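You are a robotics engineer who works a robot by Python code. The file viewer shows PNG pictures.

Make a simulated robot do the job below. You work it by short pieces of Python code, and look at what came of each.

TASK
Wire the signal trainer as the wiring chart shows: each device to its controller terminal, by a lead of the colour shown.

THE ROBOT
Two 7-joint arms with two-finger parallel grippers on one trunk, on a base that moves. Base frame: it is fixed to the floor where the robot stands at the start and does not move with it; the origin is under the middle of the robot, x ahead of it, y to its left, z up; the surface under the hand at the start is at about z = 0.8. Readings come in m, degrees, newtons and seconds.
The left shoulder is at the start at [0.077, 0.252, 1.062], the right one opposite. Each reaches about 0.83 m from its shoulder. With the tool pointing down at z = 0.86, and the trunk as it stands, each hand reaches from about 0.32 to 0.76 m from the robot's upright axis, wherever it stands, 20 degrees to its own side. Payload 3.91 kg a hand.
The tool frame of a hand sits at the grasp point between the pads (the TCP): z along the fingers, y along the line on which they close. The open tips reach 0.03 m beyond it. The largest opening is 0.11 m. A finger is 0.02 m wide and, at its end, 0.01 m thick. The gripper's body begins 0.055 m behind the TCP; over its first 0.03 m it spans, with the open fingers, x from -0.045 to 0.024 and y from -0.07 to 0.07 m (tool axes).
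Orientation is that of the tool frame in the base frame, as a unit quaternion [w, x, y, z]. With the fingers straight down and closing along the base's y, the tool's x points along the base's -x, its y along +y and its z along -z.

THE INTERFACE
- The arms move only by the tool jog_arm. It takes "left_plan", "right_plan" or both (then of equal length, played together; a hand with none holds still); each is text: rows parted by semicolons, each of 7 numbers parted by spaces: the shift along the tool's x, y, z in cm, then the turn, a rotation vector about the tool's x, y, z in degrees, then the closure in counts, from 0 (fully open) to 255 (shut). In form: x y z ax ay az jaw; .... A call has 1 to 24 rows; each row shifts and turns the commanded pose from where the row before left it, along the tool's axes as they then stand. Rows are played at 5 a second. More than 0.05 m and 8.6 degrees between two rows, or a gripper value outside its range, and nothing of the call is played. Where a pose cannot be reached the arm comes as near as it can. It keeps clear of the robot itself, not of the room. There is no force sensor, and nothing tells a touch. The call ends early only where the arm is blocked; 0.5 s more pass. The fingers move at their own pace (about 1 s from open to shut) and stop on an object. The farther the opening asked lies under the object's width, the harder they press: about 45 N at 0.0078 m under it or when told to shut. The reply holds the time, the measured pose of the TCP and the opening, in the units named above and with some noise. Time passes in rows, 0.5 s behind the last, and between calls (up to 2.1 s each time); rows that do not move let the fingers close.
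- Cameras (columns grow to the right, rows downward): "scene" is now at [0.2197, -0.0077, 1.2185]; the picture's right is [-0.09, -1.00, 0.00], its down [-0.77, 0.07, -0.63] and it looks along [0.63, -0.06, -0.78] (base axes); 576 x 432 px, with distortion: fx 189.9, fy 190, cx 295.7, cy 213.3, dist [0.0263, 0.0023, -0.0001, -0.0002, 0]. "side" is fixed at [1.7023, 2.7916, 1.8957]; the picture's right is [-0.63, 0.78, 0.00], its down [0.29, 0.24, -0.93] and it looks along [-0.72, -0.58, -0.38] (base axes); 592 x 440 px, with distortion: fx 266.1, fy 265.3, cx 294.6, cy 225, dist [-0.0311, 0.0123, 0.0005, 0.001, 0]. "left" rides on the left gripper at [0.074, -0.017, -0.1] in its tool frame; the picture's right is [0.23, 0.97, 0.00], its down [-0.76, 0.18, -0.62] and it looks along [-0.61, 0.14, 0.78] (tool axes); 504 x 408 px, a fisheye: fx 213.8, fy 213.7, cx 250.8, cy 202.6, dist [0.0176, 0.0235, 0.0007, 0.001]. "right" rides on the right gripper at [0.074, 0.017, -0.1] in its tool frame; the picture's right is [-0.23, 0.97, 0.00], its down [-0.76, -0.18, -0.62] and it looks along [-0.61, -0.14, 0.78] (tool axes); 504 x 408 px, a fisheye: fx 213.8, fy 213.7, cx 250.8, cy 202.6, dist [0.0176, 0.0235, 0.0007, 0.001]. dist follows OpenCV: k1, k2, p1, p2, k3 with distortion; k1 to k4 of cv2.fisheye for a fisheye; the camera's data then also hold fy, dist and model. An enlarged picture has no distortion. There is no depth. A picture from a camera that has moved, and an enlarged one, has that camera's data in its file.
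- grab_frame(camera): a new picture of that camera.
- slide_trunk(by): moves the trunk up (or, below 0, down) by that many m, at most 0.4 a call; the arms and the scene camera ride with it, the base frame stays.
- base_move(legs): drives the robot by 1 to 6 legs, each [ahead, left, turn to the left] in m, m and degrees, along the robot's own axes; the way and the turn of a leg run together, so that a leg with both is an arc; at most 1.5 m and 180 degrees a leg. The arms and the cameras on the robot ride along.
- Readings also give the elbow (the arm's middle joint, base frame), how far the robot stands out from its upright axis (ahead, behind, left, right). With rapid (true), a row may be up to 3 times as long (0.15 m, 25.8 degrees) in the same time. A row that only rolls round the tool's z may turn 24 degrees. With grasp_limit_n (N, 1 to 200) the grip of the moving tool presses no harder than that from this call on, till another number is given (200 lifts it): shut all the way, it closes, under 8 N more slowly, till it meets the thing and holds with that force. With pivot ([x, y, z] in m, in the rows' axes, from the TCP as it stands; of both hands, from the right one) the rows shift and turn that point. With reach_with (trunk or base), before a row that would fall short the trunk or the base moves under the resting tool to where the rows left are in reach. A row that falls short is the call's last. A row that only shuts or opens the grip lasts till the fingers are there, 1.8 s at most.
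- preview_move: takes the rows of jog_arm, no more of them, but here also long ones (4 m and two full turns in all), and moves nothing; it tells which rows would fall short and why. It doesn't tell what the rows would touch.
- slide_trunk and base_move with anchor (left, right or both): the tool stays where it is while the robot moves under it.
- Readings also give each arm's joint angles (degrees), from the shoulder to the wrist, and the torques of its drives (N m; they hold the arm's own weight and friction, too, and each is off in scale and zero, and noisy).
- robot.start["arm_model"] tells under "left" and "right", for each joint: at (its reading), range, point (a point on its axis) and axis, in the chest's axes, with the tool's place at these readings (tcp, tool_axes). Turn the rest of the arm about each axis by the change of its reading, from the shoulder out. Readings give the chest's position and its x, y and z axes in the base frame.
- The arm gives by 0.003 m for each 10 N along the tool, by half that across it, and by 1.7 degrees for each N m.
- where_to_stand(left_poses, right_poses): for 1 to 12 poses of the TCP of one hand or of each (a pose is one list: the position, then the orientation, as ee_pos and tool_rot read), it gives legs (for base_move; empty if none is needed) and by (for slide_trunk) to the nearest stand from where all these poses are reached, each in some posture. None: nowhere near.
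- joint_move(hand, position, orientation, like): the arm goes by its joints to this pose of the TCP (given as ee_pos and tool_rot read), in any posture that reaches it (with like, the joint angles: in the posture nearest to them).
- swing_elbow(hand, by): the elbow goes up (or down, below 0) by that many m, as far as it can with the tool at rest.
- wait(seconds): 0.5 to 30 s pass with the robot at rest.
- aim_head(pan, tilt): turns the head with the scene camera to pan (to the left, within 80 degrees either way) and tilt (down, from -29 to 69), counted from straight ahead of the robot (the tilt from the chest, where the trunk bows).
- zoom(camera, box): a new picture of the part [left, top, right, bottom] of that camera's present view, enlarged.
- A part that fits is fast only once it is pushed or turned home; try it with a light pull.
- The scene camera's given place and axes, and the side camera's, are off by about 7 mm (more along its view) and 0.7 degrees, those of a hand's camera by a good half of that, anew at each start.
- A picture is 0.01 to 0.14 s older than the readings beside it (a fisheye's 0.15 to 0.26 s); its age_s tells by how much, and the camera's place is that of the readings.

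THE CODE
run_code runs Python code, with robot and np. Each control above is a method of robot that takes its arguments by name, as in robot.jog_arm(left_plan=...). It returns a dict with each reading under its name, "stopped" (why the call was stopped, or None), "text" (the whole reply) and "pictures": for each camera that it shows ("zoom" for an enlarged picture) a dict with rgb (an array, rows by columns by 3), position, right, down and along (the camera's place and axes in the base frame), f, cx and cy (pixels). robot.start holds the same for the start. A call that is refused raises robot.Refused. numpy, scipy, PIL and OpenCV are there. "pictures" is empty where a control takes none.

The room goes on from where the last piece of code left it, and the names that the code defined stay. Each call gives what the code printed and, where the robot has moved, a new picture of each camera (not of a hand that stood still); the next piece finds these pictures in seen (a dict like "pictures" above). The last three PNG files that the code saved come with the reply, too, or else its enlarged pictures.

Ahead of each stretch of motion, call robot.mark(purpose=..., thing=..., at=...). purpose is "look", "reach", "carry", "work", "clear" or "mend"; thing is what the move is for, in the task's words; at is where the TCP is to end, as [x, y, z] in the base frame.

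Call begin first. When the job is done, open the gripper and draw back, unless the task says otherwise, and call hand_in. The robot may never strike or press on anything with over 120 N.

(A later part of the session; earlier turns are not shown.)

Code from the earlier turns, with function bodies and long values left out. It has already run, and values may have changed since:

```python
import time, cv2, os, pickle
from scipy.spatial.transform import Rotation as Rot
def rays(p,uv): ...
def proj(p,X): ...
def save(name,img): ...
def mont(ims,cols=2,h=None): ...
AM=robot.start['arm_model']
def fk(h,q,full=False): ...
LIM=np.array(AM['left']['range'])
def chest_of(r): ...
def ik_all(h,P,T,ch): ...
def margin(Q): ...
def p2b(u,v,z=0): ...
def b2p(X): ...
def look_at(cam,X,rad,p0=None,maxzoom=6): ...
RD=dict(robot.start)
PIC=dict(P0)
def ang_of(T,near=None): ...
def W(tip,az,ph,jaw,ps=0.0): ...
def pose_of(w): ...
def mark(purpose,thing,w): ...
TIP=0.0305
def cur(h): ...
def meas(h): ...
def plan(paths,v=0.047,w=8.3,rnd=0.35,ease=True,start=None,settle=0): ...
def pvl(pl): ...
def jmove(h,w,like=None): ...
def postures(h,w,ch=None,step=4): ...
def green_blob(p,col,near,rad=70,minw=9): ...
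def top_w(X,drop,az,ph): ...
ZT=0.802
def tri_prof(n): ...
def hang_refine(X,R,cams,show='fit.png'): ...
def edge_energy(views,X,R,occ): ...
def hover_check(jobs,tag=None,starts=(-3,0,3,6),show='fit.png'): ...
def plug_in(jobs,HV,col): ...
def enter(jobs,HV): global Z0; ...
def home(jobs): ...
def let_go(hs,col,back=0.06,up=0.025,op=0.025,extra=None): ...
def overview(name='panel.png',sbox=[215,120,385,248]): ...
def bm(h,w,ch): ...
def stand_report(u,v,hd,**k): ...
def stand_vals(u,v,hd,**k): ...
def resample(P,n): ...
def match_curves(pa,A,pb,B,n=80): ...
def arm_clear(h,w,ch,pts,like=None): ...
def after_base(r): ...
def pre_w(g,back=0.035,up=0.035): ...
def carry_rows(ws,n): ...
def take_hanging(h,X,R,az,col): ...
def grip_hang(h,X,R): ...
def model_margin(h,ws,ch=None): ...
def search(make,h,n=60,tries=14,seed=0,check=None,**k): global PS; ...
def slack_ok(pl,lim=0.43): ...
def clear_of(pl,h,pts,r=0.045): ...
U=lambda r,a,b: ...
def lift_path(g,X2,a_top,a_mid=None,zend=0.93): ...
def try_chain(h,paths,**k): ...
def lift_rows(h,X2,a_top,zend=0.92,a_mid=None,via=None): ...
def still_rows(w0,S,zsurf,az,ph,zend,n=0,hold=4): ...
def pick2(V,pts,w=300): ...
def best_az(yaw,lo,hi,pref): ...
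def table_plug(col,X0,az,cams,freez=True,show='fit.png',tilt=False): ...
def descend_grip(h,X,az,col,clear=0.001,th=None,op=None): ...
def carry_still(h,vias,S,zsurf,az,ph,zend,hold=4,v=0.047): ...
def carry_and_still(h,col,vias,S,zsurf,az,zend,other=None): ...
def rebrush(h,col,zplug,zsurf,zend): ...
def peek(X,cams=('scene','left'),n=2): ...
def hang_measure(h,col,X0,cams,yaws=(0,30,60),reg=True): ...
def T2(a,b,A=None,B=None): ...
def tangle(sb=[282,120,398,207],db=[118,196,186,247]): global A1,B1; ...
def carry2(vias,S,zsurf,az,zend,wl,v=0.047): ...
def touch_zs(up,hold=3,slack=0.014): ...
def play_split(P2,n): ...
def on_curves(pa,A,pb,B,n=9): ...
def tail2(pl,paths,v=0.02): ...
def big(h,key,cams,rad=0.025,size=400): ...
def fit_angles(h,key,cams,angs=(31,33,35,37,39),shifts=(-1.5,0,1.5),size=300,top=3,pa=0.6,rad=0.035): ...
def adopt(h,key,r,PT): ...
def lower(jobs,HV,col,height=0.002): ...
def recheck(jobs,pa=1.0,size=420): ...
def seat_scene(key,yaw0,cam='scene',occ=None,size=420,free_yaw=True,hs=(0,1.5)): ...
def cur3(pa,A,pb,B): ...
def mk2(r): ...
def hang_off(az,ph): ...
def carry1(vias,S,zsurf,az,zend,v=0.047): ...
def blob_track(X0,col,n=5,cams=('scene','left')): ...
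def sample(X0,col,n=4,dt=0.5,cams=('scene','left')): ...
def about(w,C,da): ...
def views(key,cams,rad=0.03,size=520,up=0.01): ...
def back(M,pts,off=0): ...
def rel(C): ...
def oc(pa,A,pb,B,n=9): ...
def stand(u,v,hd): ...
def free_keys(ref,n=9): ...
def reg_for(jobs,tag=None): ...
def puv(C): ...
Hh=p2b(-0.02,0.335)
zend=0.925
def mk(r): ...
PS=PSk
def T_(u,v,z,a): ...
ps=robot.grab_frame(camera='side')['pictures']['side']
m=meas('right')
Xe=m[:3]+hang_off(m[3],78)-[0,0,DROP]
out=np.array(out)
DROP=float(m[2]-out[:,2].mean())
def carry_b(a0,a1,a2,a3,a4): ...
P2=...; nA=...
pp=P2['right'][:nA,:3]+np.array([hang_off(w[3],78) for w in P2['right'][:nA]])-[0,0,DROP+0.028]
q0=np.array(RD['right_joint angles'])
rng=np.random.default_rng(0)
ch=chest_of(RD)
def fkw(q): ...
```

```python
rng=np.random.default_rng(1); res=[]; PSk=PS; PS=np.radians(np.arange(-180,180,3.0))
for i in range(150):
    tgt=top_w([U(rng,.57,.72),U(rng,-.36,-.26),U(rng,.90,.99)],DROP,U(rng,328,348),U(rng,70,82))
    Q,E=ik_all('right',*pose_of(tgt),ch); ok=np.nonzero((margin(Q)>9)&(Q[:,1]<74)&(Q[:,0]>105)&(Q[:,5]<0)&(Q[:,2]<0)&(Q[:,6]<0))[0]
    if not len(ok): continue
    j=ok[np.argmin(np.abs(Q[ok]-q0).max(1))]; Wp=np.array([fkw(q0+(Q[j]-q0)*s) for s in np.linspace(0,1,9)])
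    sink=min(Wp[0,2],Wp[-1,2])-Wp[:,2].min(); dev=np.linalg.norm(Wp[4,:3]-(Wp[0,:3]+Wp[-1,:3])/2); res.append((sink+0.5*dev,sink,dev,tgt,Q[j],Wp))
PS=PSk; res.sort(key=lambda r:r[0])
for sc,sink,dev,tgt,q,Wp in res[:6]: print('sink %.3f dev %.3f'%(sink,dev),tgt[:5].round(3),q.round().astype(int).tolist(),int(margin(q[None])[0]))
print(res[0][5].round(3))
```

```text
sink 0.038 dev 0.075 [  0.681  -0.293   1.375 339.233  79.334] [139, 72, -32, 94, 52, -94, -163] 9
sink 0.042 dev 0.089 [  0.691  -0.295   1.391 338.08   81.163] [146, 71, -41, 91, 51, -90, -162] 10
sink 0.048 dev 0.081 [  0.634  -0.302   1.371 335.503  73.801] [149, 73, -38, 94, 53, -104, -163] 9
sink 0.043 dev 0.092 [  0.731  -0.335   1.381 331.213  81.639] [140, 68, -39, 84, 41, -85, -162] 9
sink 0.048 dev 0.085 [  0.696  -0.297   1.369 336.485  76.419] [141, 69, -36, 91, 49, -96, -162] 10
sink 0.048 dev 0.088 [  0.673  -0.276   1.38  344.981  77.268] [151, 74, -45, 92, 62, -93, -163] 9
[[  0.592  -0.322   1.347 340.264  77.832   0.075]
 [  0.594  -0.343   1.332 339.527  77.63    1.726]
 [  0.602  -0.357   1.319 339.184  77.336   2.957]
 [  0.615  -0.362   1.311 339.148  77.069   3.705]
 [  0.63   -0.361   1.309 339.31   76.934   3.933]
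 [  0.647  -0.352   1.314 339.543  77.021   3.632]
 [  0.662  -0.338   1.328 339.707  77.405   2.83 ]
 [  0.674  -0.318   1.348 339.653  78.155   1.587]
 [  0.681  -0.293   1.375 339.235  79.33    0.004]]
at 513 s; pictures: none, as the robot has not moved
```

```python
sc,sink,dev,tgt,q,Wp=res[1]; mark('carry','blue lead',T_(-0.02,0.335,zend,416))
try:
    jmove('right',tgt,like=q); print(RD['right_elbow'])
    def carry_b(a1,a2,a3,a4):
        vias=[T_(0.245,-0.14,0.945,a1),T_(0.235,0.14,0.955,a2),T_(0.15,0.335,0.95,a3),T_(0.0,0.34,0.89,a4)]
        return carry1(vias,Hh,ZT,a4,zend)
    for aa in [(353,378,400,416),(356,382,404,420),(350,376,402,424)]:
        P2,nA=carry_b(*aa); t=pvl(P2); t2=pvl({'right':P2['right'][:nA+3]}); print(aa,len(P2['right']),nA,t[:150],'|',t2[:100])
except robot.Refused as e: print('refused',e)
```

```text
refused it found no way there; nothing moved
at 514 s; pictures: scene, side
```

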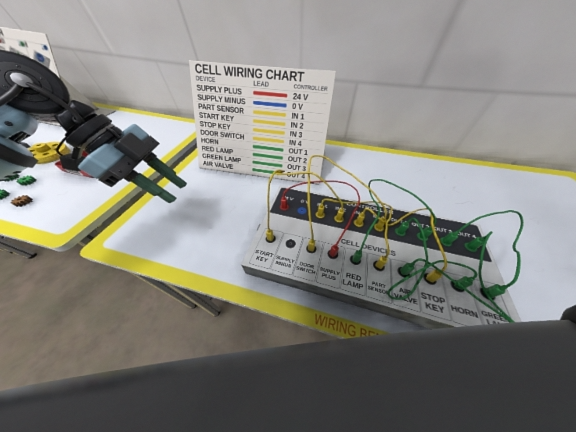

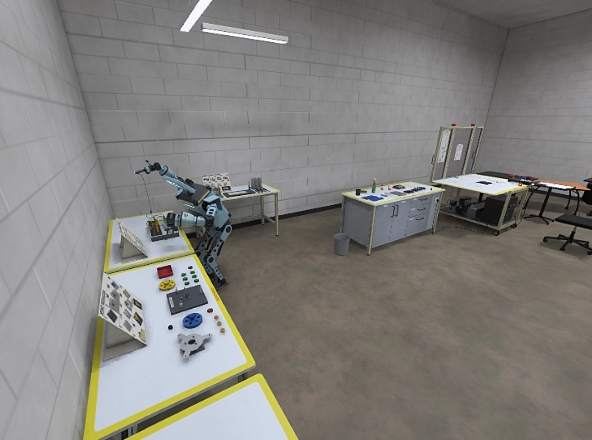

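```python
import inspect
print(LIM)
print(robot.start['arm_model']['right'])
print(cur('right'),cur('left'))
postures('right',cur('right'),step=2)
p=robot.grab_frame(camera='side')['pictures']['side']; s=robot.grab_frame(camera='scene')['pictures']['scene']
save('a.png',mont([cv2.resize(p['rgb'],(888,660)),cv2.resize(s['rgb'],(880,660))],2))
```

```text
[[ -66.  170.]
 [ -23.  147.]
 [-147.  147.]
 [   2.  144.]
 [-164.  164.]
 [-115.  115.]
 [-172.  172.]]
{'at': [2.85, 137.98, 47.19, 87.18, 130.3, -97.23, 31.03], 'range': [[-66.0, 170.0], [-23.0, 147.0], [-147.0, 147.0], [2.0, 144.0], [-164.0, 164.0], [-115.0, 115.0], [-172.0, 172.0]], 'point': [[0.02, -0.182, 0.0], [0.02, -0.252, 0.0], [0.0163, -0.3188, 0.0741], [0.0273, -0.4584, 0.2626], [0.0893, -0.429, 0.3392], [0.2255, -0.3222, 0.4562], [0.2548, -0.3222, 0.4097]], 'axis': [[0.0, -1.0, 0.0], [-0.9988, 0.0, -0.0497], [-0.0369, -0.6694, 0.7419], [-0.7553, 0.5048, 0.4179], [0.6517, 0.5113, 0.5602], [0.4359, -0.8569, 0.2751], [0.5338, 0.0, -0.8456]], 'slides': [False, False, False, False, False, False, False], 'tcp': [0.3269, -0.3222, 0.2955], 'tool_axes': [[-0.8456, 0.0001, -0.5338], [0.0001, 1.0, 0.0001], [0.5338, 0.0, -0.8456]]}
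[  0.5914  -0.3208   1.3486 340.1788  77.8798   0.1431 255.    ] [  0.7259   0.5355   0.9188  80.1242 -32.008   -0.1054 172.    ]
   [141, 87, -32, 100, 66, -95, -164] [ 0.32 -0.29  1.1 ] 8
   [122, 81, -8, 100, 61, -101, -167] [ 0.35 -0.28  1.09] 5
   [158, 7, 50, 100, -51, -110, 107] [ 0.54 -0.01  1.27] 5
   [163, 4, 55, 100, -57, -105, 103] [0.53 0.01 1.29] 6
   [141, 87, -32, 100, -114, 95, 16] [ 0.32 -0.29  1.1 ] 20
   [122, 81, -8, 100, -119, 101, 13] [ 0.35 -0.28  1.09] 14
   [120, 75, 0, 100, -125, 106, 10] [ 0.38 -0.27  1.09] 8
   [121, 69, 4, 100, -131, 111, 6] [ 0.41 -0.26  1.09] 3
   [161, 5, 53, 100, 126, 107, -75] [ 0.53 -0.    1.28] 7
   [166, 2, 58, 100, 121, 102, -78] [0.52 0.02 1.3 ] 4
   [81, 140, -22, 100, 114, -39, -164] [ 0.13 -0.18  1.24] 7
   [84, 134, -19, 100, 106, -45, -161] [ 0.14 -0.21  1.22] 11
   [86, 129, -15, 100, 100, -51, -159] [ 0.15 -0.23  1.2 ] 13
   [89, 123, -12, 100, 95, -58, -158] [ 0.17 -0.24  1.18] 14
   [91, 117, -8, 100, 90, -64, -157] [ 0.19 -0.26  1.16] 14
   [92, 111, -5, 100, 85, -70, -158] [ 0.21 -0.27  1.15] 14
   [93, 105, 0, 100, 81, -77, -158] [ 0.23 -0.28  1.13] 13
   [91, 99, 7, 100, 76, -83, -160] [ 0.26 -0.28  1.12] 12
   [75, 94, 29, 100, 71, -89, -162] [ 0.29 -0.29  1.1 ] 10
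   [79, 142, -24, 100, -62, 36, 14] [ 0.12 -0.17  1.26] 4
   [82, 137, -21, 100, -70, 42, 18] [ 0.13 -0.2   1.23] 9
   [85, 131, -17, 100, -77, 48, 20] [ 0.14 -0.22  1.21] 15
   [87, 126, -14, 100, -82, 54, 22] [ 0.16 -0.23  1.19] 21
   [90, 120, -10, 100, -88, 61, 23] [ 0.18 -0.25  1.17] 27
   [92, 114, -7, 100, -93, 67, 23] [ 0.2  -0.26  1.15] 32
   [93, 108, -2, 100, -97, 74, 22] [ 0.22 -0.27  1.14] 38
   [93, 102, 3, 100, -102, 80, 21] [ 0.25 -0.28  1.12] 35
   [87, 96, 14, 100, -106, 86, 19] [ 0.28 -0.29  1.11] 29
   [22, 92, 85, 100, -111, 92, 17] [ 0.31 -0.29  1.1 ] 23
at 517 s; pictures: a.png
```

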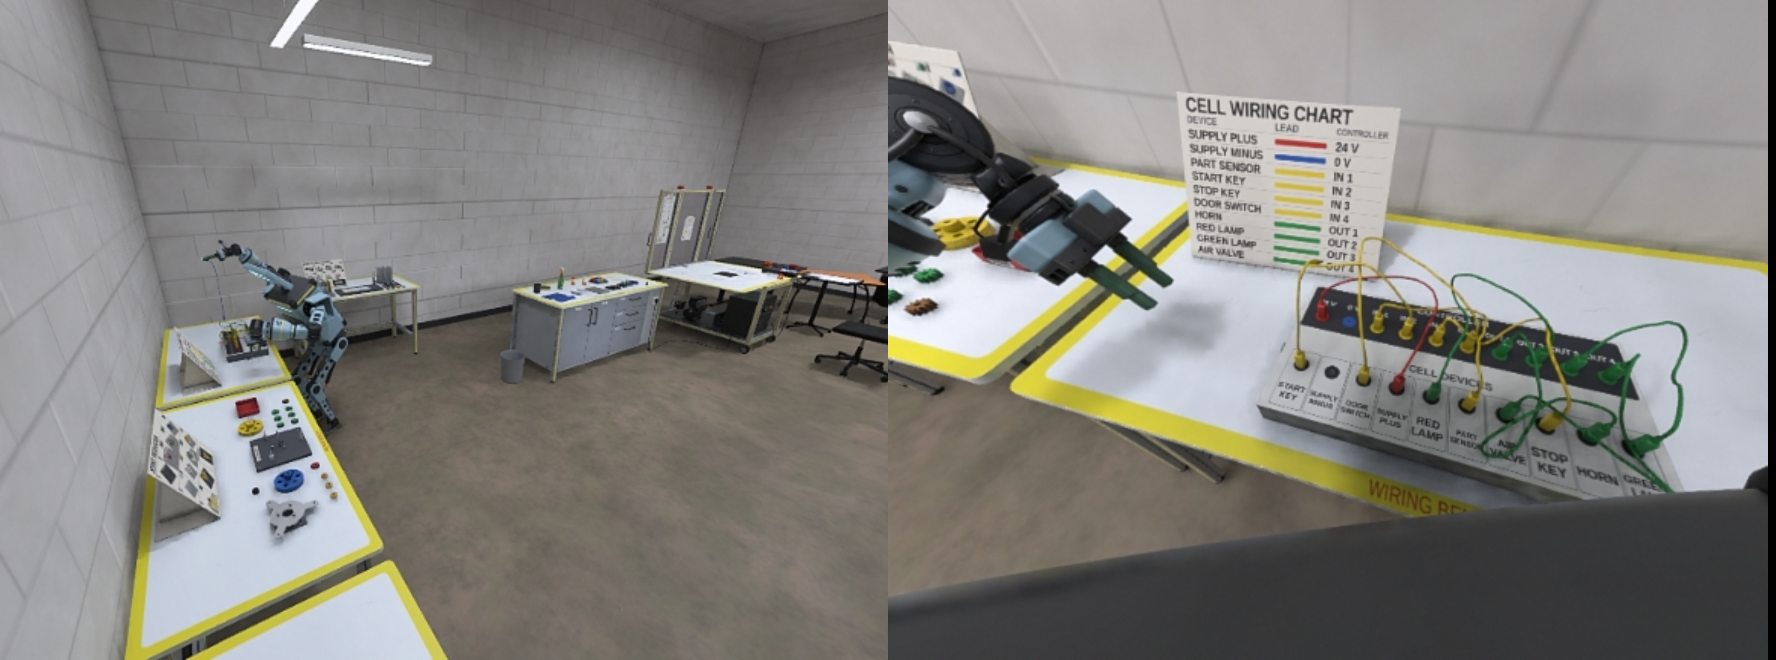

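```python
ch=chest_of(RD); q0=np.array(RD['right_joint angles'])
def jpath(q1,n=11): return np.array([fkw(q0+(np.array(q1)-q0)*s) for s in np.linspace(0,1,n)])
A=jpath([146,71,-41,91,51,-90,-162]); print(A.round(3))
print(b2p(np.array([0.535,-0.30,0.892])))
# candidates: random tool poses near the carry's start, all postures with q2<86
rng=np.random.default_rng(1); res2=[]
for i in range(500):
    w=W([rng.uniform(0.59,0.76),rng.uniform(-0.33,-0.2),rng.uniform(1.35,1.42)],rng.uniform(330,360),rng.uniform(70,84),255)
    Q,E=ik_all('right',*pose_of(w),ch)
    if not len(Q): continue
    m=margin(Q); ok=(m>7)&(Q[:,1]<84)&(Q[:,1]>50)&(Q[:,4]>0)&(Q[:,0]>90)
    for q in Q[ok]:
        A=jpath(q,7); s=np.linspace(0,1,7)[:,None]; L=A[0]*(1-s)+A[-1]*s
        res2.append((np.linalg.norm((A-L)[:,:3],axis=1).max(),min(A[0,2],A[-1,2])-A[:,2].min(),np.abs((A-L)[:,3:6]).max(),margin(q[None])[0],w,q))
res2.sort(key=lambda r:r[0]); print(len(res2))
for r in res2[:15]: print(np.round(r[:4],3),r[4].round(3),r[5].round().astype(int))
```

```text
[[  0.592  -0.322   1.347 340.264  77.832   0.075]
 [  0.592  -0.344   1.334 339.39   77.874   1.988]
 [  0.598  -0.36    1.321 338.886  77.766   3.535]
 [  0.608  -0.369   1.312 338.69   77.607   4.657]
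 [  0.621  -0.373   1.306 338.726  77.485   5.311]
 [  0.637  -0.371   1.306 338.906  77.481   5.474]
 [  0.653  -0.364   1.311 339.131  77.66    5.142]
 [  0.668  -0.352   1.323 339.29   78.081   4.334]
 [  0.68   -0.336   1.34  339.264  78.798   3.094]
 [  0.689  -0.317   1.364 338.935  79.86    1.49 ]
 [  0.692  -0.295   1.392 338.184  81.318  -0.379]]
[ 0.0648 -0.4276]
1159
[0.017 0.012 0.992 7.785] [  0.628  -0.269   1.35  350.589  82.115   0.    255.   ] [ 113   81   -3  104   69  -91 -164]
[0.02  0.014 1.076 8.889] [  0.628  -0.269   1.35  350.589  82.115   0.    255.   ] [ 115   84   -8  104   71  -88 -163]
[0.034 0.024 2.06  8.779] [  0.602  -0.244   1.354 347.466  78.735   0.    255.   ] [ 126   74   -9  107   63 -106 -161]
[0.034 0.021 1.291 7.448] [  0.609  -0.272   1.358 346.302  78.744   0.    255.   ] [ 127   76  -11  103   63 -103 -165]
[0.035 0.024 1.818 9.193] [  0.661  -0.244   1.354 345.115  83.097   0.    255.   ] [ 118   66   -4  107   51 -101 -163]
[0.036 0.025 1.64  7.725] [  0.686  -0.208   1.351 355.97   83.475   0.    255.   ] [ 116   65   -3  106   59  -95 -164]
[ 0.037  0.027  2.212 11.792] [  0.602  -0.244   1.354 347.466  78.735   0.    255.   ] [ 129   77  -13  107   66 -103 -160]
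[ 0.037  0.026  2.002 11.275] [  0.661  -0.244   1.354 345.115  83.097   0.    255.   ] [ 119   69   -8  107   53  -98 -161]
[0.038 0.026 1.791 9.377] [  0.686  -0.208   1.351 355.97   83.475   0.    255.   ] [ 117   68   -7  106   61  -93 -163]
[0.039 0.024 1.871 8.9  ] [  0.609  -0.272   1.358 346.302  78.744   0.    255.   ] [ 130   79  -16  103   65 -100 -163]
[0.039 0.021 2.616 7.164] [  0.598  -0.223   1.367 354.033  78.994   0.    255.   ] [ 131   71   -9  105   68 -108 -163]
[0.04  0.025 3.479 7.76 ] [  0.654  -0.239   1.354 357.582  81.965   0.    255.   ] [ 126   82  -20  102   76  -84 -164]
[ 0.04   0.028  1.9   10.908] [  0.686  -0.208   1.351 355.97   83.475   0.    255.   ] [ 118   71  -10  106   63  -90 -161]
[ 0.04   0.028  2.245 13.227] [  0.661  -0.244   1.354 345.115  83.097   0.    255.   ] [ 120   72  -12  107   56  -95 -159]
[0.04  0.021 2.137 7.189] [  0.616  -0.215   1.372 352.414  81.797   0.    255.   ] [ 128   66   -6  107   61 -108 -163]
at 517 s; pictures: none, as the robot has not moved
```

```python
rng=np.random.default_rng(2); res3=[]
for i in range(1500):
    az=rng.uniform(330,356); ph=rng.uniform(74,86); u=rng.uniform(0.09,0.22); v=rng.uniform(-0.42,-0.345); z=rng.uniform(0.89,0.93)
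    w=top_w(np.r_[p2b(u,v)[:2],z],DROP,az,ph)
    Q,E=ik_all('right',*pose_of(w),ch)
    if not len(Q): continue
    m=margin(Q); ok=(m>10)&(Q[:,1]<82)&(Q[:,1]>50)&(Q[:,4]>0)&(Q[:,0]>90)
    for q in Q[ok]:
        A=jpath(q,5); s=np.linspace(0,1,5)[:,None]; L=A[0]*(1-s)+A[-1]*s
        res3.append((np.linalg.norm((A-L)[:,:3],axis=1).max(),min(A[0,2],A[-1,2])-A[:,2].min(),np.abs((A-L)[:,3:6]).max(),margin(q[None])[0],w,q,(u,v,z)))
res3.sort(key=lambda r:r[0]); print(len(res3))
for r in res3[:20]: print(np.round(r[:4],3),r[4].round(3),r[5].round().astype(int),np.round(r[6],3))
```

```text
1914
[ 0.008  0.006  3.4   11.262] [  0.641  -0.328   1.347 335.168  85.614   0.    255.   ] [ 102   81    2  104   52  -86 -161] [ 0.115 -0.413  0.89 ]
[ 0.018  0.014  3.285 10.18 ] [  0.642  -0.263   1.349 343.592  85.602   0.    255.   ] [ 109   72    3  110   54  -96 -162] [ 0.093 -0.361  0.893]
[ 0.019  0.015  2.653 12.133] [  0.642  -0.263   1.349 343.592  85.602   0.    255.   ] [ 108   75    1  110   56  -93 -160] [ 0.093 -0.361  0.893]
[ 0.02   0.016  2.01  13.972] [  0.642  -0.263   1.349 343.592  85.602   0.    255.   ] [ 109   78   -1  110   58  -90 -158] [ 0.093 -0.361  0.893]
[ 0.02   0.012  3.193 10.062] [  0.629  -0.323   1.353 332.848  84.081   0.    255.   ] [ 113   77   -4  104   48  -94 -162] [ 0.101 -0.41   0.897]
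[ 0.02   0.016  2.033 10.081] [  0.648  -0.247   1.35  348.156  85.229   0.    255.   ] [ 110   72    1  109   58  -94 -162] [ 0.094 -0.348  0.894]
[ 0.021  0.018  1.941 15.702] [  0.642  -0.263   1.349 343.592  85.602   0.    255.   ] [ 110   82   -5  110   60  -87 -156] [ 0.093 -0.361  0.893]
[ 0.021  0.017  1.768 11.802] [  0.648  -0.247   1.35  348.156  85.229   0.    255.   ] [ 110   75   -1  109   60  -92 -160] [ 0.094 -0.348  0.894]
[ 0.022  0.018  1.854 13.408] [  0.648  -0.247   1.35  348.156  85.229   0.    255.   ] [ 111   78   -4  109   63  -89 -159] [ 0.094 -0.348  0.894]
[ 0.024  0.015  2.251 12.204] [  0.629  -0.323   1.353 332.848  84.081   0.    255.   ] [ 115   80   -9  104   50  -92 -160] [ 0.101 -0.41   0.897]
[ 0.025  0.015  2.104 10.537] [  0.66   -0.332   1.35  333.553  84.903   0.    255.   ] [ 113   78   -9  101   48  -88 -161] [ 0.134 -0.409  0.894]
[ 0.025  0.019  1.924 14.905] [  0.648  -0.247   1.35  348.156  85.229   0.    255.   ] [ 113   82   -9  109   65  -86 -157] [ 0.094 -0.348  0.894]
[ 0.025  0.019  1.139 11.076] [  0.647  -0.303   1.348 339.21   82.969   0.    255.   ] [ 115   79   -9  104   56  -90 -161] [ 0.112 -0.392  0.892]
[ 0.027  0.016  1.208 10.175] [  0.663  -0.276   1.357 345.049  85.436   0.    255.   ] [ 114   77   -8  104   58  -87 -162] [ 0.118 -0.368  0.9  ]
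[ 0.027  0.016  1.275 10.834] [  0.652  -0.324   1.354 335.577  84.483   0.    255.   ] [ 116   79  -11  101   52  -88 -161] [ 0.124 -0.406  0.897]
[ 0.028  0.02   4.909 10.143] [  0.651  -0.284   1.351 333.72   85.728   0.    255.   ] [ 113   68   -2  109   40  -99 -162] [ 0.109 -0.367  0.895]
[ 0.028  0.017  0.891 10.089] [  0.662  -0.304   1.355 340.578  84.759   0.    255.   ] [ 116   79  -11  102   55  -86 -162] [ 0.126 -0.39   0.898]
[ 0.029  0.024  4.053 11.466] [  0.643  -0.259   1.347 338.362  84.332   0.    255.   ] [ 114   68   -1  111   46 -102 -161] [ 0.093 -0.351  0.891]
[ 0.029  0.02   1.459 11.719] [  0.679  -0.316   1.349 336.074  85.506   0.    255.   ] [ 113   77  -11  101   48  -85 -160] [ 0.146 -0.391  0.892]
[ 0.03   0.019  3.68  11.192] [  0.644  -0.279   1.356 335.818  85.431   0.    255.   ] [ 115   71   -4  109   45  -99 -161] [ 0.101 -0.367  0.9  ]
at 517 s; pictures: none, as the robot has not moved
```

```python
done=False
for i in (13,3,12,0):
    r=res3[i]
    mark('carry','blue lead, toward the left hand',r[4])
    try:
        jmove('right',r[4],like=r[5]); done=True; print('used',i); break
    except robot.Refused as e: print(i,'refused',e)
print(RD['text'])
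p=robot.grab_frame(camera='side')['pictures']['side']
save('a.png',mont([cv2.resize(PIC['right']['rgb'],(815,660)),cv2.resize(p['rgb'],(888,660))],2))
```

```text
right tip [ 0.6641 -0.2758  1.3566] ang [344.88  85.34  -0.06] open 0.0116 q [73, 135, -16, 104, 97, -29, -147] elbow z 1.2554
t 518.8 chest [0.259, 0.2969, 1.0753] base [0.1993, 0.2952, 2.2]
miss [1.4 0.6 0.1] [-0.17 -0.09 -0.06]
used 13
t: 518.8
left_ee_pos: [0.7281, 0.552, 0.946]
left_tool_rot: [0.179, 0.736, 0.618, -0.209]
left_opening: 0.0358
left_joint angles: [112.0, 51.6, -68.0, 91.1, -67.6, 89.0, 118.7]
left_joint torques: [14.25, 1.8, 12.24, 1.02, 0.4, -0.32, 0.09]
left_elbow: [0.4826, 0.8011, 1.037]
right_ee_pos: [0.6336, -0.2685, 1.3589]
right_tool_rot: [0.088, 0.729, -0.096, 0.672]
right_opening: 0.0116
right_joint angles: [72.8, 134.6, -16.4, 104.3, 96.6, -28.7, -146.7]
right_joint torques: [1.16, 10.1, 6.18, -4.95, -0.38, 0.97, 0.0]
right_elbow: [0.1678, -0.2044, 1.2554]
trunk travel left (down, up): [-0.327, 0.188]
robot x, y, heading: [0.1993, 0.2952, 2.2]
stands out: [0.615, 0.311, 0.571, 0.616]
chest position: [0.259, 0.2969, 1.0753]
chest axes: [[0.8461, 0.0311, -0.5321], [-0.0366, 0.9993, 0.0002], [0.5318, 0.0193, 0.8467]]
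head pan, tilt: [-5.4, 50.8]
at 520 s; pictures: scene, right, side, a.png
```

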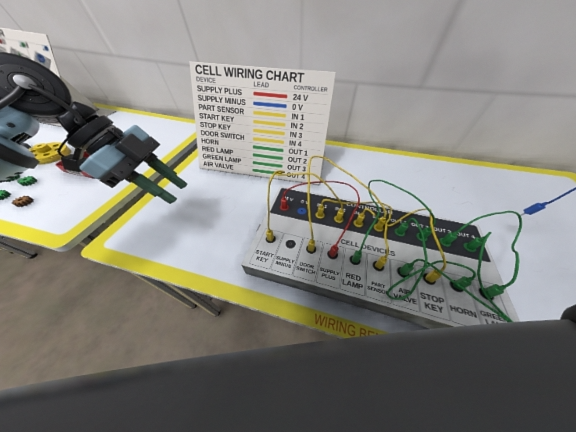

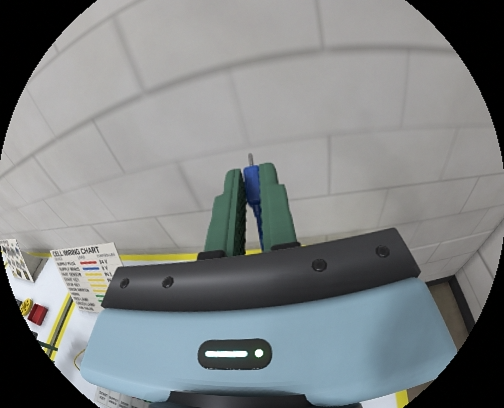

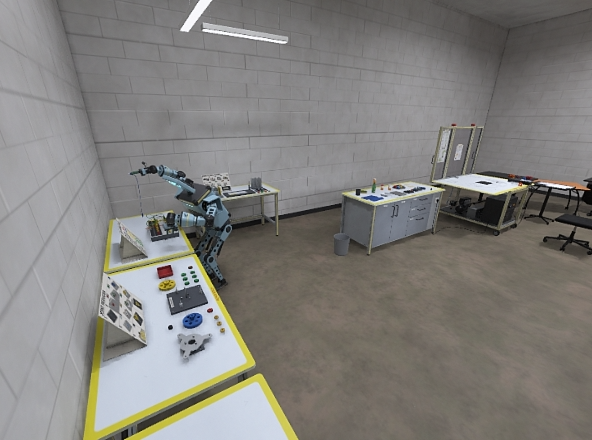

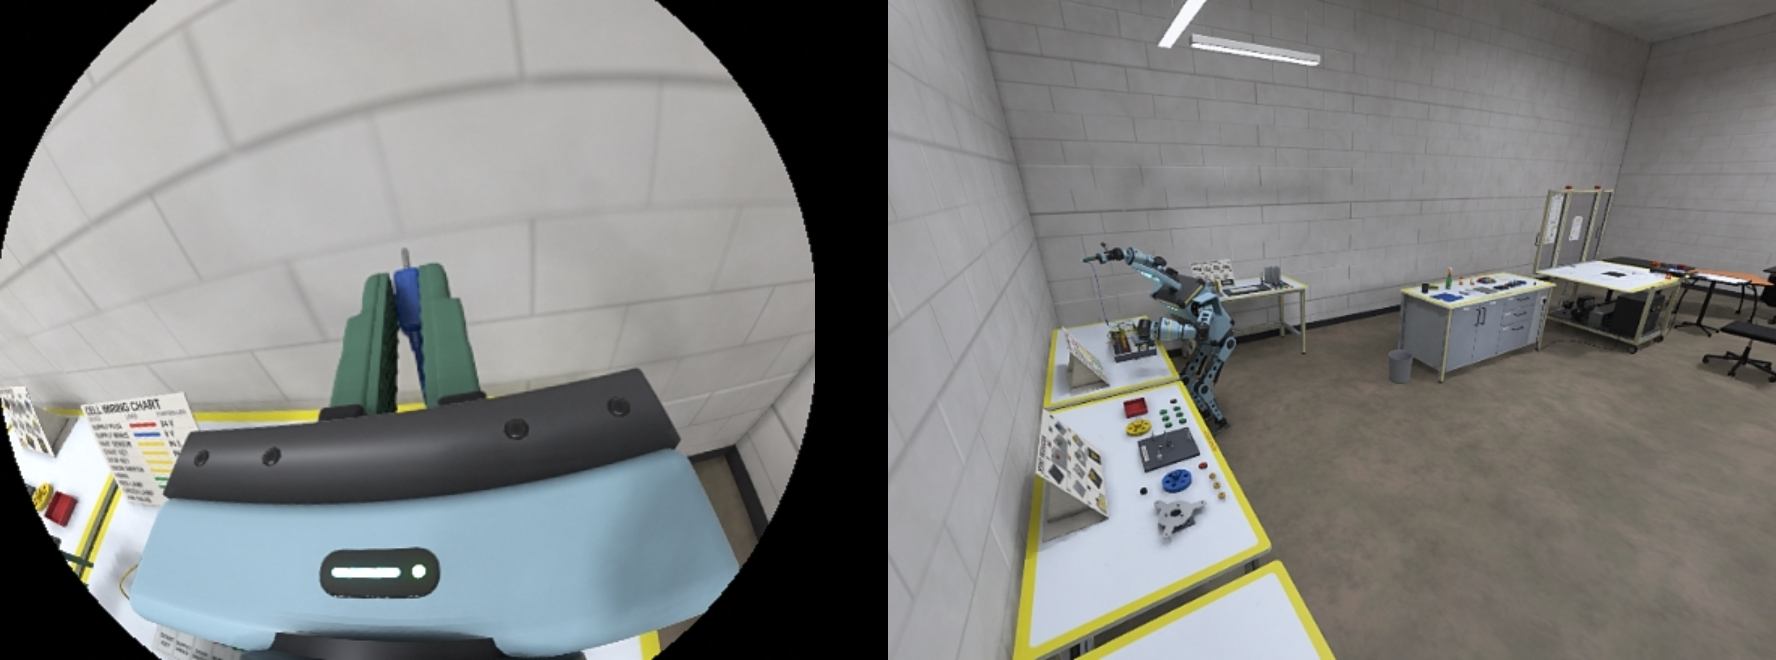

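```python
ch=chest_of(RD); q0=np.array(RD['right_joint angles'])
def circle(w,ch,step=1.0):
    global PS
    keep=PS; PS=np.radians(np.arange(-180,180,step)); Q,E=ik_all('right',*pose_of(w),ch); PS=keep
    return Q,E
Q,E=circle(meas('right'),ch,2.0); m=margin(Q)
for i in np.nonzero((m>-5)&(Q[:,4]>0)&(Q[:,5]<0))[0]: print(Q[i].round().astype(int).tolist(),E[i].round(3),int(m[i]))
print(np.abs(Q[:,1]-90).min())
```

```text
[159, 87, -62, 104, 66, -76, -156] [ 0.324 -0.284  1.102] 11
[139, 86, -41, 104, 65, -78, -156] [ 0.331 -0.284  1.098] 15
[128, 85, -29, 104, 64, -79, -157] [ 0.339 -0.283  1.095] 14
[121, 83, -21, 104, 63, -81, -158] [ 0.346 -0.282  1.092] 14
[117, 82, -16, 104, 61, -82, -159] [ 0.354 -0.281  1.089] 13
[115, 81, -12, 104, 60, -84, -159] [ 0.361 -0.279  1.086] 12
[113, 79, -9, 104, 59, -85, -160] [ 0.369 -0.277  1.083] 11
[112, 78, -7, 104, 58, -87, -161] [ 0.376 -0.276  1.081] 10
[112, 76, -5, 104, 57, -88, -162] [ 0.384 -0.273  1.079] 9
[111, 75, -3, 104, 56, -89, -163] [ 0.391 -0.271  1.077] 9
[111, 73, -2, 104, 55, -91, -164] [ 0.399 -0.269  1.075] 8
[111, 71, 0, 104, 54, -92, -165] [ 0.406 -0.266  1.073] 7
[111, 70, 1, 104, 53, -93, -166] [ 0.414 -0.263  1.072] 6
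[111, 68, 2, 104, 51, -95, -167] [ 0.421 -0.26   1.07 ] 5
[111, 67, 3, 104, 50, -96, -168] [ 0.429 -0.256  1.069] 4
[111, 65, 4, 104, 49, -97, -169] [ 0.436 -0.253  1.068] 3
[112, 64, 5, 104, 47, -98, -170] [ 0.443 -0.249  1.068] 1
[112, 62, 6, 104, 46, -100, -171] [ 0.45  -0.245  1.067] 0
[112, 61, 7, 104, 45, -101, -172] [ 0.457 -0.241  1.067] 0
[113, 59, 8, 104, 43, -102, -174] [ 0.464 -0.237  1.067] -1
[113, 58, 9, 104, 42, -103, -175] [ 0.471 -0.232  1.067] -2
[114, 56, 10, 104, 41, -104, -176] [ 0.478 -0.228  1.067] -4
[117, 47, 15, 104, 31, -110, 176] [ 0.515 -0.197  1.073] -3
[118, 46, 16, 104, 30, -111, 174] [ 0.521 -0.191  1.075] -2
[118, 45, 17, 104, 28, -111, 173] [ 0.527 -0.185  1.077] 0
[119, 43, 18, 104, 26, -112, 171] [ 0.532 -0.18   1.079] 0
[119, 42, 19, 104, 24, -113, 169] [ 0.537 -0.174  1.081] 2
[120, 40, 20, 104, 23, -113, 168] [ 0.542 -0.168  1.084] 1
[121, 39, 20, 104, 21, -114, 166] [ 0.547 -0.161  1.087] 0
[121, 37, 21, 104, 19, -115, 164] [ 0.551 -0.155  1.089] 0
[122, 36, 22, 104, 17, -115, 163] [ 0.555 -0.149  1.092] 0
[123, 35, 23, 104, 15, -116, 161] [ 0.56  -0.143  1.096] 0
[124, 33, 24, 104, 13, -116, 159] [ 0.563 -0.136  1.099] 0
[124, 32, 25, 104, 11, -116, 157] [ 0.567 -0.13   1.102] -1
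[125, 30, 26, 104, 9, -117, 156] [ 0.571 -0.124  1.106] -1
[126, 29, 27, 104, 7, -117, 154] [ 0.574 -0.117  1.11 ] -1
[127, 28, 28, 104, 5, -117, 152] [ 0.577 -0.111  1.114] -2
[127, 26, 29, 104, 3, -117, 150] [ 0.579 -0.104  1.118] -2
[128, 25, 30, 104, 1, -117, 148] [ 0.582 -0.098  1.122] -2
[64, 151, -27, 104, 133, -10, -171] [ 0.161 -0.13   1.32 ] -4
[65, 150, -26, 104, 127, -12, -165] [ 0.16  -0.137  1.315] -3
[66, 149, -25, 104, 121, -13, -161] [ 0.16  -0.143  1.31 ] -1
[67, 147, -24, 104, 117, -15, -158] [ 0.159 -0.15   1.305] 0
[67, 146, -23, 104, 113, -16, -155] [ 0.159 -0.156  1.3  ] 1
[68, 144, -22, 104, 110, -18, -153] [ 0.159 -0.162  1.295] 2
[69, 143, -22, 104, 107, -19, -151] [ 0.16  -0.168  1.289] 3
[70, 142, -21, 104, 105, -21, -150] [ 0.161 -0.174  1.284] 5
[70, 140, -20, 104, 103, -22, -149] [ 0.162 -0.18   1.278] 6
[71, 139, -19, 104, 101, -24, -148] [ 0.163 -0.186  1.273] 8
[72, 137, -18, 104, 99, -25, -147] [ 0.164 -0.191  1.267] 9
[72, 136, -17, 104, 97, -27, -147] [ 0.166 -0.197  1.261] 11
[73, 134, -16, 104, 96, -29, -146] [ 0.168 -0.203  1.255] 12
[73, 133, -16, 104, 95, -30, -146] [ 0.17  -0.208  1.25 ] 14
[74, 131, -15, 104, 93, -32, -146] [ 0.173 -0.213  1.244] 15
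[75, 130, -14, 104, 92, -34, -146] [ 0.175 -0.218  1.238] 16
[75, 129, -13, 104, 91, -35, -146] [ 0.178 -0.223  1.232] 18
[76, 127, -12, 104, 90, -37, -145] [ 0.181 -0.228  1.227] 19
[76, 126, -11, 104, 88, -38, -146] [ 0.185 -0.232  1.221] 21
[77, 124, -10, 104, 87, -40, -146] [ 0.189 -0.237  1.215] 22
[77, 123, -9, 104, 86, -42, -146] [ 0.193 -0.241  1.209] 24
[78, 121, -8, 104, 85, -43, -146] [ 0.197 -0.245  1.204] 25
[78, 120, -8, 104, 84, -45, -146] [ 0.201 -0.249  1.198] 25
[78, 118, -7, 104, 83, -47, -146] [ 0.206 -0.253  1.192] 25
[79, 117, -6, 104, 82, -48, -147] [ 0.21  -0.256  1.187] 25
[79, 115, -5, 104, 81, -50, -147] [ 0.215 -0.26   1.181] 25
[79, 114, -3, 104, 80, -51, -147] [ 0.22  -0.263  1.176] 24
[80, 112, -2, 104, 80, -53, -148] [ 0.226 -0.266  1.17 ] 24
[80, 110, -1, 104, 79, -55, -148] [ 0.231 -0.269  1.165] 23
[80, 109, 0, 104, 78, -56, -148] [ 0.237 -0.271  1.16 ] 23
[80, 107, 1, 104, 77, -58, -149] [ 0.243 -0.274  1.154] 23
[79, 106, 3, 104, 76, -59, -149] [ 0.249 -0.276  1.149] 22
[79, 104, 5, 104, 75, -61, -150] [ 0.255 -0.278  1.144] 22
[78, 103, 6, 104, 74, -63, -150] [ 0.262 -0.279  1.14 ] 21
[78, 101, 9, 104, 73, -64, -151] [ 0.268 -0.281  1.135] 21
[76, 100, 11, 104, 72, -66, -151] [ 0.275 -0.282  1.13 ] 20
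[74, 98, 15, 104, 71, -67, -152] [ 0.281 -0.283  1.126] 20
[71, 97, 20, 104, 70, -69, -153] [ 0.288 -0.284  1.121] 19
[65, 96, 26, 104, 69, -70, -153] [ 0.295 -0.284  1.117] 18
[56, 94, 37, 104, 68, -72, -154] [ 0.302 -0.285  1.113] 18
[39, 93, 55, 104, 67, -73, -154] [ 0.309 -0.285  1.109] 17
[10, 93, 85, 104, 67, -75, -155] [ 0.317 -0.285  1.105] 16
[-21, 93, 118, 104, 66, -76, -156] [ 0.324 -0.284  1.102] 16
[-41, 94, 139, 104, 65, -78, -156] [ 0.331 -0.284  1.098] 7
[-52, 95, 151, 104, 64, -79, -157] [ 0.339 -0.283  1.095] -4
2.6232138702405337
at 520 s; pictures: none, as the robot has not moved
```

```python
def jac(q):
    P,T,pts,axs=fk('right',q,True)
    return P,T,np.vstack([np.cross(axs,P-pts).T,axs.T*0.3]),pts
def simq(q,ws,gain=0.0,ref=None,sub=2):
    q=np.array(q,float); out=[]; prev=fkw(q); ref=np.array(AM['right']['at']) if ref is None else ref
    for w in ws:
        Pw,Tw=pose_of(w); Pw=ch[1].T@(Pw-ch[0]); Tw=ch[1].T@Tw
        for it in range(6):
            P,T,J,pts=jac(q); e=np.r_[Pw-P,0.3*Rot.from_matrix(Tw@T.T).as_rotvec()]
            Jp=J.T@np.linalg.inv(J@J.T+1e-5*np.eye(6)); dq=Jp@e
            if it<4: dq+=(np.eye(7)-Jp@J)@(gain/4*np.radians(ref-q))
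            q=q+np.degrees(dq)
        out.append(q.copy())
    return np.array(out)
vias=[T_(0.235,-0.335,0.905,348),T_(0.245,-0.14,0.945,355),T_(0.235,0.14,0.955,378),T_(0.15,0.335,0.95,400),T_(0,0.34,0.89,416)]
P2,nA=carry1(vias,Hh,ZT,416,zend); print(nA,pvl(P2))
for qs in ([80,107,1,104,77,-58,-149],[76,100,11,104,72,-66,-151],[71,97,20,104,70,-69,-153],[56,94,37,104,68,-72,-154]):
    for g in (0,0.03,0.1):
        A=simq(qs,P2['right'][:nA],g); print(qs[:3],g,[A[i,:3].round().astype(int).tolist() for i in (3,6,9,12,16,nA-1)],int(margin(A).min()))
```

```text
29 right hand would fall short: row 8, 9, 10, 11, 12, 13, 14, 15, 16, 17, 18, 19, 20, 21, 22, 23, 24 (row 8: joint 2 at its end (1 is at the shoulder); short by 0.09 m and 8.0 degrees; another posture of the arm reaches the last pose; with reach_with the robot looks for a place from which the rows are in reach)
[80, 107, 1] 0 [[56, 114, 13], [31, 129, 25], [21, 141, 32], [11, 152, 41], [-3, 167, 56], [4, 177, 59]] -36
[80, 107, 1] 0.03 [[56, 114, 14], [30, 128, 27], [19, 140, 36], [9, 150, 46], [-5, 166, 62], [-2, 173, 68]] -36
[80, 107, 1] 0.1 [[55, 114, 14], [29, 126, 31], [17, 137, 41], [6, 148, 52], [-7, 165, 67], [-8, 172, 76]] -35
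[76, 100, 11] 0 [[54, 112, 18], [30, 128, 28], [20, 140, 34], [11, 151, 43], [-3, 167, 57], [4, 176, 59]] -36
[76, 100, 11] 0.03 [[53, 111, 18], [29, 127, 29], [19, 139, 38], [9, 150, 47], [-5, 166, 62], [-3, 173, 68]] -36
[76, 100, 11] 0.1 [[52, 110, 21], [27, 125, 33], [16, 137, 43], [6, 148, 53], [-7, 165, 67], [-8, 172, 76]] -35
[71, 97, 20] 0 [[52, 110, 21], [29, 127, 29], [19, 140, 36], [10, 151, 44], [-4, 167, 58], [3, 176, 60]] -36
[71, 97, 20] 0.03 [[51, 109, 23], [28, 126, 31], [18, 138, 39], [8, 149, 48], [-5, 166, 63], [-3, 173, 69]] -36
[71, 97, 20] 0.1 [[49, 108, 26], [26, 124, 35], [16, 136, 44], [6, 148, 53], [-7, 165, 68], [-8, 172, 76]] -35
[56, 94, 37] 0 [[45, 106, 33], [26, 124, 37], [17, 137, 42], [8, 149, 49], [-5, 166, 62], [2, 175, 62]] -36
[56, 94, 37] 0.03 [[43, 105, 35], [25, 123, 38], [16, 136, 44], [6, 148, 52], [-6, 165, 65], [-4, 173, 70]] -36
[56, 94, 37] 0.1 [[41, 104, 39], [23, 122, 42], [14, 135, 47], [5, 147, 55], [-7, 165, 68], [-8, 171, 76]] -35
at 523 s; pictures: scene, side
```

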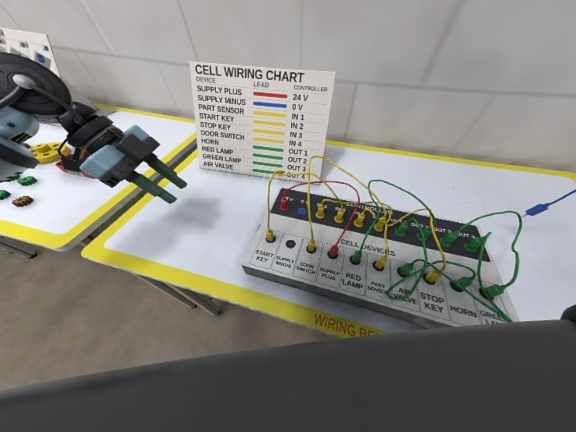

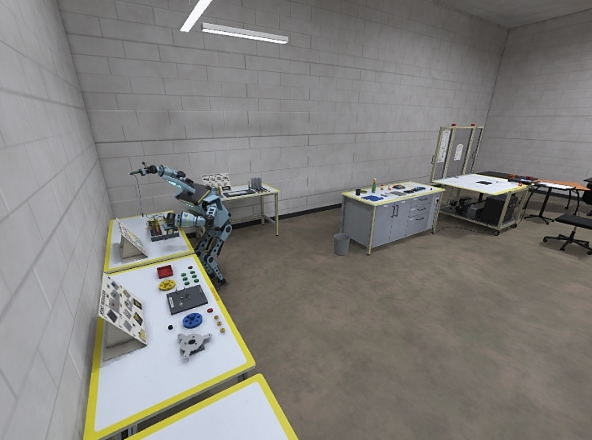

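```python
import time; t0=time.time()
c0=cur('right')
def dip_path(rng):
    d=np.array([rng.uniform(-0.02,0.16),rng.uniform(-0.16,0.02),rng.uniform(-0.075,0.0)])
    w1=W(c0[:3]+d,rng.uniform(325,355),rng.uniform(66,92),255)
    w2=T_(rng.uniform(0.22,0.27),rng.uniform(-0.36,-0.28),rng.uniform(0.87,0.93),rng.uniform(335,355))
    return [w1,w2,T_(0.245,-0.14,0.945,355)]
out=[]
rng=np.random.default_rng(0)
for i in range(150):
    ws=dip_path(rng); A=plan({'right':ws})['right']; sc=[]
    for qs in ([76,100,11,104,72,-66,-151],[65,96,26,104,69,-70,-153]):
        for g in (0.0,0.05):
            Qs=simq(qs,A,g); sc.append((int(Qs[-1,1]),int(Qs[:,1].min()),int(margin(Qs).min())))
    out.append((min(s[1] for s in sc),len(A),ws,sc))
out.sort(key=lambda o:o[0]); print(time.time()-t0)
for o in out[:12]: print(o[1],(o[2][0]-c0)[:5].round(3),o[3])
```

```text
17.049705266952515
10 [ 0.037 -0.092 -0.038 -5.702  2.04 ] [(29, 29, -8), (138, 86, 8), (138, 88, 8), (137, 88, 9)]
10 [-0.005 -0.079 -0.053 -4.039  2.842] [(30, 30, -10), (40, 40, -4), (144, 77, 2), (138, 79, 6)]
10 [  0.003  -0.029  -0.054 -14.157   3.093] [(36, 36, 4), (137, 80, 9), (138, 84, 8), (137, 85, 9)]
10 [  0.034  -0.084  -0.073 -16.147  -1.907] [(37, 37, -1), (139, 85, 7), (141, 87, 5), (138, 87, 8)]
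12 [ 0.006 -0.158 -0.042  2.99  -3.376] [(37, 37, -13), (139, 86, -8), (142, 88, -8), (138, 88, -8)]
11 [ 0.049 -0.116 -0.053 -7.278  5.675] [(37, 37, 5), (138, 80, 8), (138, 82, 8), (137, 84, 9)]
10 [-0.015 -0.04  -0.058 -2.583  1.336] [(37, 37, 1), (138, 75, 7), (141, 77, 5), (138, 79, 8)]
11 [-0.003 -0.056 -0.06   4.368 -6.634] [(38, 38, -7), (40, 40, -8), (143, 84, 2), (138, 84, 3)]
11 [-0.018 -0.073 -0.061  9.273  3.996] [(38, 38, -6), (40, 40, -6), (39, 39, -6), (139, 75, -4)]
12 [ 0.007 -0.144 -0.02   5.937  3.806] [(38, 38, -11), (139, 84, -9), (141, 86, -8), (137, 87, -8)]
10 [-0.016 -0.042 -0.044  6.952  3.012] [(38, 38, -1), (139, 75, 0), (143, 78, 1), (139, 80, 2)]
10 [  0.074  -0.083  -0.072 -14.055   5.227] [(42, 42, 12), (140, 85, 6), (141, 88, 5), (138, 88, 8)]
at 523 s; pictures: none, as the robot has not moved
```

```python
def simq(q,ws,gain=0.0,up=0.0,ref=None):
    q=np.array(q,float); out=[]; ref=np.array(AM['right']['at']) if ref is None else ref; zc=ch[1].T@np.array([0,0,1.])
    for w in ws:
        Pw,Tw=pose_of(w); Pw=ch[1].T@(Pw-ch[0]); Tw=ch[1].T@Tw
        for it in range(6):
            P,T,pts,axs=fk('right',q,True); J=np.vstack([np.cross(axs,P-pts).T,axs.T*0.3]); e=np.r_[Pw-P,0.3*Rot.from_matrix(Tw@T.T).as_rotvec()]
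            Jp=J.T@np.linalg.inv(J@J.T+1e-5*np.eye(6)); dq=Jp@e
            if it<4:
                g=np.zeros(7); g[:3]=np.cross(axs[:3],pts[3]-pts[:3])@zc/0.333
                lim=np.radians(np.maximum(0,LIM[:,0]+15-q)-np.maximum(0,q-LIM[:,1]+15))
                dq+=(np.eye(7)-Jp@J)@(gain/4*np.radians(ref-q)+up/4*g+0.15*lim)
            q=q+np.degrees(dq)
        out.append(q.copy())
    return np.array(out)
for dx,dy,az,ph in [(0,0,360,85),(0,0,370,85),(0,0,380,85),(0,0,365,78),(0,0,375,78),(0,-0.04,360,80),(-0.03,-0.03,355,80),(0,-0.04,370,80)]:
    w=W(c0[:3]+[dx,dy,0],az,ph,255); Q,E=circle(w,ch,1.0); m=margin(Q); ok=(m>0)&(Q[:,4]>0)&(Q[:,5]<0)&(Q[:,1]>90)
    print((dx,dy,az,ph),'delta %.1f'%np.abs(Q[:,1]-90).min())
    vias=[T_(0.235,-0.33,0.905,az-5),T_(0.245,-0.14,0.945,max(355,az-5)),T_(0.235,0.14,0.955,378),T_(0.15,0.335,0.95,400)]
    A=plan({'right':vias},start={'right':w})['right']
    for q1 in (125,140,155):
        if not ok.any(): continue
        i=np.nonzero(ok)[0][np.argmin(np.abs(Q[ok,0]-q1))]
        if abs(Q[i,0]-q1)>8: continue
        sc=[]
        for g,u in ((0,0),(0.05,0),(0.15,0),(0,0.05),(0,0.15)):
            Qs=simq(Q[i],A,g,u); sc.append((int(Qs[-1,1]),int(margin(Qs).min())))
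        print('    ',Q[i].round().astype(int).tolist(),E[i].round(3),sc)
```

```text
(0, 0, 360, 85) delta 1.1
(0, 0, 370, 85) delta 1.5
(0, 0, 380, 85) delta 3.3
(0, 0, 365, 78) delta 5.6
(0, 0, 375, 78) delta 6.8
(0, -0.04, 360, 80) delta 4.5
(-0.03, -0.03, 355, 80) delta 2.3
(0, -0.04, 370, 80) delta 5.9
at 523 s; pictures: none, as the robot has not moved
```

```python
def near_sing(w):
    Q,E=circle(w,ch,1.0); ok=(Q[:,4]>0)&(Q[:,5]<0)&(Q[:,1]>90); i=np.nonzero(ok)[0][np.argmin(Q[ok,1])]; return Q[i].round().astype(int).tolist()
for dx,dy,dz,az,ph in [(0,0,0,345,85),(0,0,0,360,85),(0,0,0,370,85),(0,0,0,380,85),(0,0,0,365,78),(0,0,0,345,70),(0,0,0,345,95),(0,0,0,360,95),(0,0,-0.05,345,85),(0,0,-0.05,360,85),(0,-0.05,0,345,85),(-0.05,0,0,345,85),(0.05,0,0,345,85),(0,0.05,0,345,85)]:
    print((dx,dy,dz,az,ph),near_sing(W(c0[:3]+[dx,dy,dz],az,ph,255)))
```

```text
(0, 0, 0, 345, 85) [-2, 93, 97, 104, 67, -76, -155]
(0, 0, 0, 360, 85) [22, 91, 74, 96, 86, -70, -172]
(0, 0, 0, 370, 85) [5, 91, 91, 88, 99, -70, 176]
(0, 0, 0, 380, 85) [6, 93, 89, 79, 112, -72, 164]
(0, 0, 0, 365, 78) [5, 96, 93, 87, 92, -78, -179]
(0, 0, 0, 345, 70) [8, 102, 89, 92, 74, -90, -159]
(0, 0, 0, 345, 95) [-177, 93, -91, 110, 60, -64, -152]
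(0, 0, 0, 360, 95) [-174, 95, -92, 102, 83, -57, -171]
(0, 0, -0.05, 345, 85) [-178, 95, -91, 112, 65, -72, -153]
(0, 0, -0.05, 360, 85) [180, 97, -87, 103, 85, -66, -171]
(0, -0.05, 0, 345, 85) [5, 92, 91, 96, 69, -72, -164]
(-0.05, 0, 0, 345, 85) [-158, 90, -99, 108, 69, -83, -157]
(0.05, 0, 0, 345, 85) [-3, 97, 91, 99, 64, -69, -154]
(0, 0.05, 0, 345, 85) [4, 95, 91, 111, 65, -79, -147]
at 523 s; pictures: none, as the robot has not moved
```

```python
for dx,dy,dz,az,ph in [(0,0,-0.02,345,90),(0,0,-0.03,345,90),(0,0,-0.04,345,90),(0,0,0,345,95),(0,0,-0.02,345,95),(0,0,-0.04,340,95),(0.03,0,-0.04,345,95),(0,0,-0.05,345,85),(0,0,-0.03,335,92)]:
    w=W(c0[:3]+[dx,dy,dz],az,ph,255); Q,E=circle(w,ch,0.5); m=margin(Q); ok=(m>0)&(Q[:,4]>0)&(Q[:,5]<0)&(Q[:,1]>90)
    print((dx,dy,dz,az,ph),'delta %.1f'%np.abs(Q[:,1]-90).min())
    vias=[T_(0.235,-0.33,0.905,345),T_(0.245,-0.14,0.945,355),T_(0.235,0.14,0.955,378),T_(0.15,0.335,0.95,400)]
    A=plan({'right':vias},start={'right':w})['right']
    for q1 in (120,135,150):
        if not ok.any(): continue
        i=np.nonzero(ok)[0][np.argmin(np.abs(Q[ok,0]-q1))]
        if abs(Q[i,0]-q1)>8: continue
        sc=[]
        for g,u in ((0,0),(0.05,0),(0.15,0),(0,0.05),(0,0.15)):
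            Qs=simq(Q[i],A,g,u); sc.append((int(Qs[-1,1]),int(margin(Qs).min())))
        print('    ',Q[i].round().astype(int).tolist(),E[i].round(3),sc)
```

```text
(0, 0, -0.02, 345, 90) delta 3.1
     [120, 96, -32, 111, 65, -63, -150] [ 0.278 -0.288  1.091] [(-26, -30), (-23, -25), (-17, -14), (-19, -16), (-15, -12)]
     [136, 94, -46, 111, 64, -66, -151] [ 0.289 -0.288  1.084] [(-11, -12), (-24, -29), (-17, -14), (-14, -12), (5, -12)]
     [150, 94, -59, 111, 64, -67, -152] [ 0.294 -0.288  1.08 ] [(-20, -19), (-16, -11), (-17, -14), (-14, -13), (-20, -20)]
(0, 0, -0.03, 345, 90) delta 4.6
     [120, 99, -35, 112, 66, -60, -148] [ 0.265 -0.287  1.091] [(-6, -13), (-8, -7), (-17, -13), (-32, -41), (-18, -16)]
     [136, 96, -48, 112, 64, -63, -150] [ 0.279 -0.288  1.081] [(-22, -23), (-11, -7), (-17, -13), (-25, -30), (-17, -15)]
     [149, 95, -60, 112, 64, -65, -151] [ 0.286 -0.288  1.076] [(-16, -13), (-15, -10), (-17, -13), (-14, -13), (-11, -13)]
(0, 0, -0.04, 345, 90) delta 6.0
     [120, 101, -37, 114, 66, -58, -147] [ 0.253 -0.286  1.09 ] [(-17, -13), (-7, -8), (-15, -13), (-13, -13), (-16, -13)]
     [135, 98, -49, 114, 64, -61, -149] [ 0.268 -0.288  1.078] [(-12, -13), (0, -8), (-15, -13), (-10, -13), (-6, -13)]
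     [150, 97, -63, 114, 63, -64, -150] [ 0.279 -0.289  1.07 ] [(-12, -14), (-25, -28), (-15, -13), (-13, -14), (-14, -14)]
(0, 0, 0, 345, 95) delta 2.9
     [121, 96, -32, 110, 62, -59, -149] [ 0.281 -0.288  1.09 ] [(-21, -21), (-24, -26), (-15, -13), (-14, -12), (-27, -32)]
     [135, 94, -45, 110, 62, -61, -150] [ 0.289 -0.288  1.084] [(-17, -14), (-31, -38), (-15, -13), (-17, -14), (-31, -38)]
     [149, 93, -58, 110, 61, -62, -151] [ 0.295 -0.288  1.081] [(-15, -13), (-2, -7), (-15, -13), (-14, -13), (-17, -16)]
(0, 0, -0.02, 345, 95) delta 5.9
     [121, 100, -37, 113, 62, -54, -145] [ 0.255 -0.286  1.089] [(-16, -12), (-23, -26), (-17, -14), (-8, -12), (-19, -17)]
     [134, 98, -49, 113, 61, -57, -147] [ 0.269 -0.288  1.079] [(-9, -12), (-24, -29), (-17, -14), (-17, -15), (-3, -12)]
     [150, 97, -62, 113, 60, -59, -149] [ 0.28  -0.289  1.071] [(-13, -13), (-13, -6), (-17, -14), (-39, -50), (-17, -15)]
(0, 0, -0.04, 340, 95) delta 7.4
     [120, 102, -40, 118, 53, -56, -136] [ 0.246 -0.285  1.09 ] [(-19, -16), (-17, -13), (-16, -13), (-15, -13), (-17, -15)]
     [136, 99, -53, 118, 53, -59, -139] [ 0.263 -0.288  1.075] [(-10, -13), (-15, -10), (-16, -13), (-9, -13), (-6, -13)]
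     [150, 98, -65, 118, 52, -61, -141] [ 0.273 -0.288  1.066] [(-12, -14), (-27, -31), (-16, -13), (-13, -14), (-13, -14)]
(0.03, 0, -0.04, 345, 95) delta 5.7
     [120, 99, -42, 113, 57, -50, -141] [ 0.266 -0.287  1.088] [(-34, -46), (-7, -14), (-26, -30), (0, -13), (-27, -31)]
     [135, 97, -55, 113, 56, -53, -143] [ 0.277 -0.288  1.078] [(-15, -13), (-6, -14), (-26, -30), (-15, -13), (-15, -13)]
     [150, 96, -68, 113, 56, -55, -145] [ 0.285 -0.289  1.07 ] [(-9, -13), (-6, -14), (-26, -30), (-10, -13), (-12, -13)]
(0, 0, -0.05, 345, 85) delta 4.6
     [120, 99, -35, 112, 68, -65, -150] [ 0.265 -0.287  1.09 ] [(-9, -14), (-10, -9), (-21, -20), (-9, -14), (-9, -14)]
     [134, 97, -47, 112, 67, -67, -151] [ 0.277 -0.288  1.081] [(-16, -14), (-12, -10), (-21, -20), (-17, -14), (-16, -14)]
     [150, 95, -61, 112, 66, -69, -152] [ 0.286 -0.288  1.075] [(-18, -17), (-16, -11), (-21, -20), (-20, -20), (-25, -27)]
(0, 0, -0.03, 335, 92) delta 2.7
     [120, 95, -35, 117, 50, -70, -138] [ 0.287 -0.288  1.089] [(-24, -29), (-24, -28), (-17, -13), (-14, -12), (-24, -28)]
     [135, 94, -49, 117, 50, -71, -139] [ 0.294 -0.288  1.084] [(-14, -13), (-24, -28), (-17, -13), (-13, -12), (-24, -28)]
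     [147, 93, -60, 117, 49, -72, -140] [ 0.298 -0.288  1.082] [(-18, -16), (-13, -6), (-17, -13), (-13, -13), (-17, -15)]
at 523 s; pictures: none, as the robot has not moved
```

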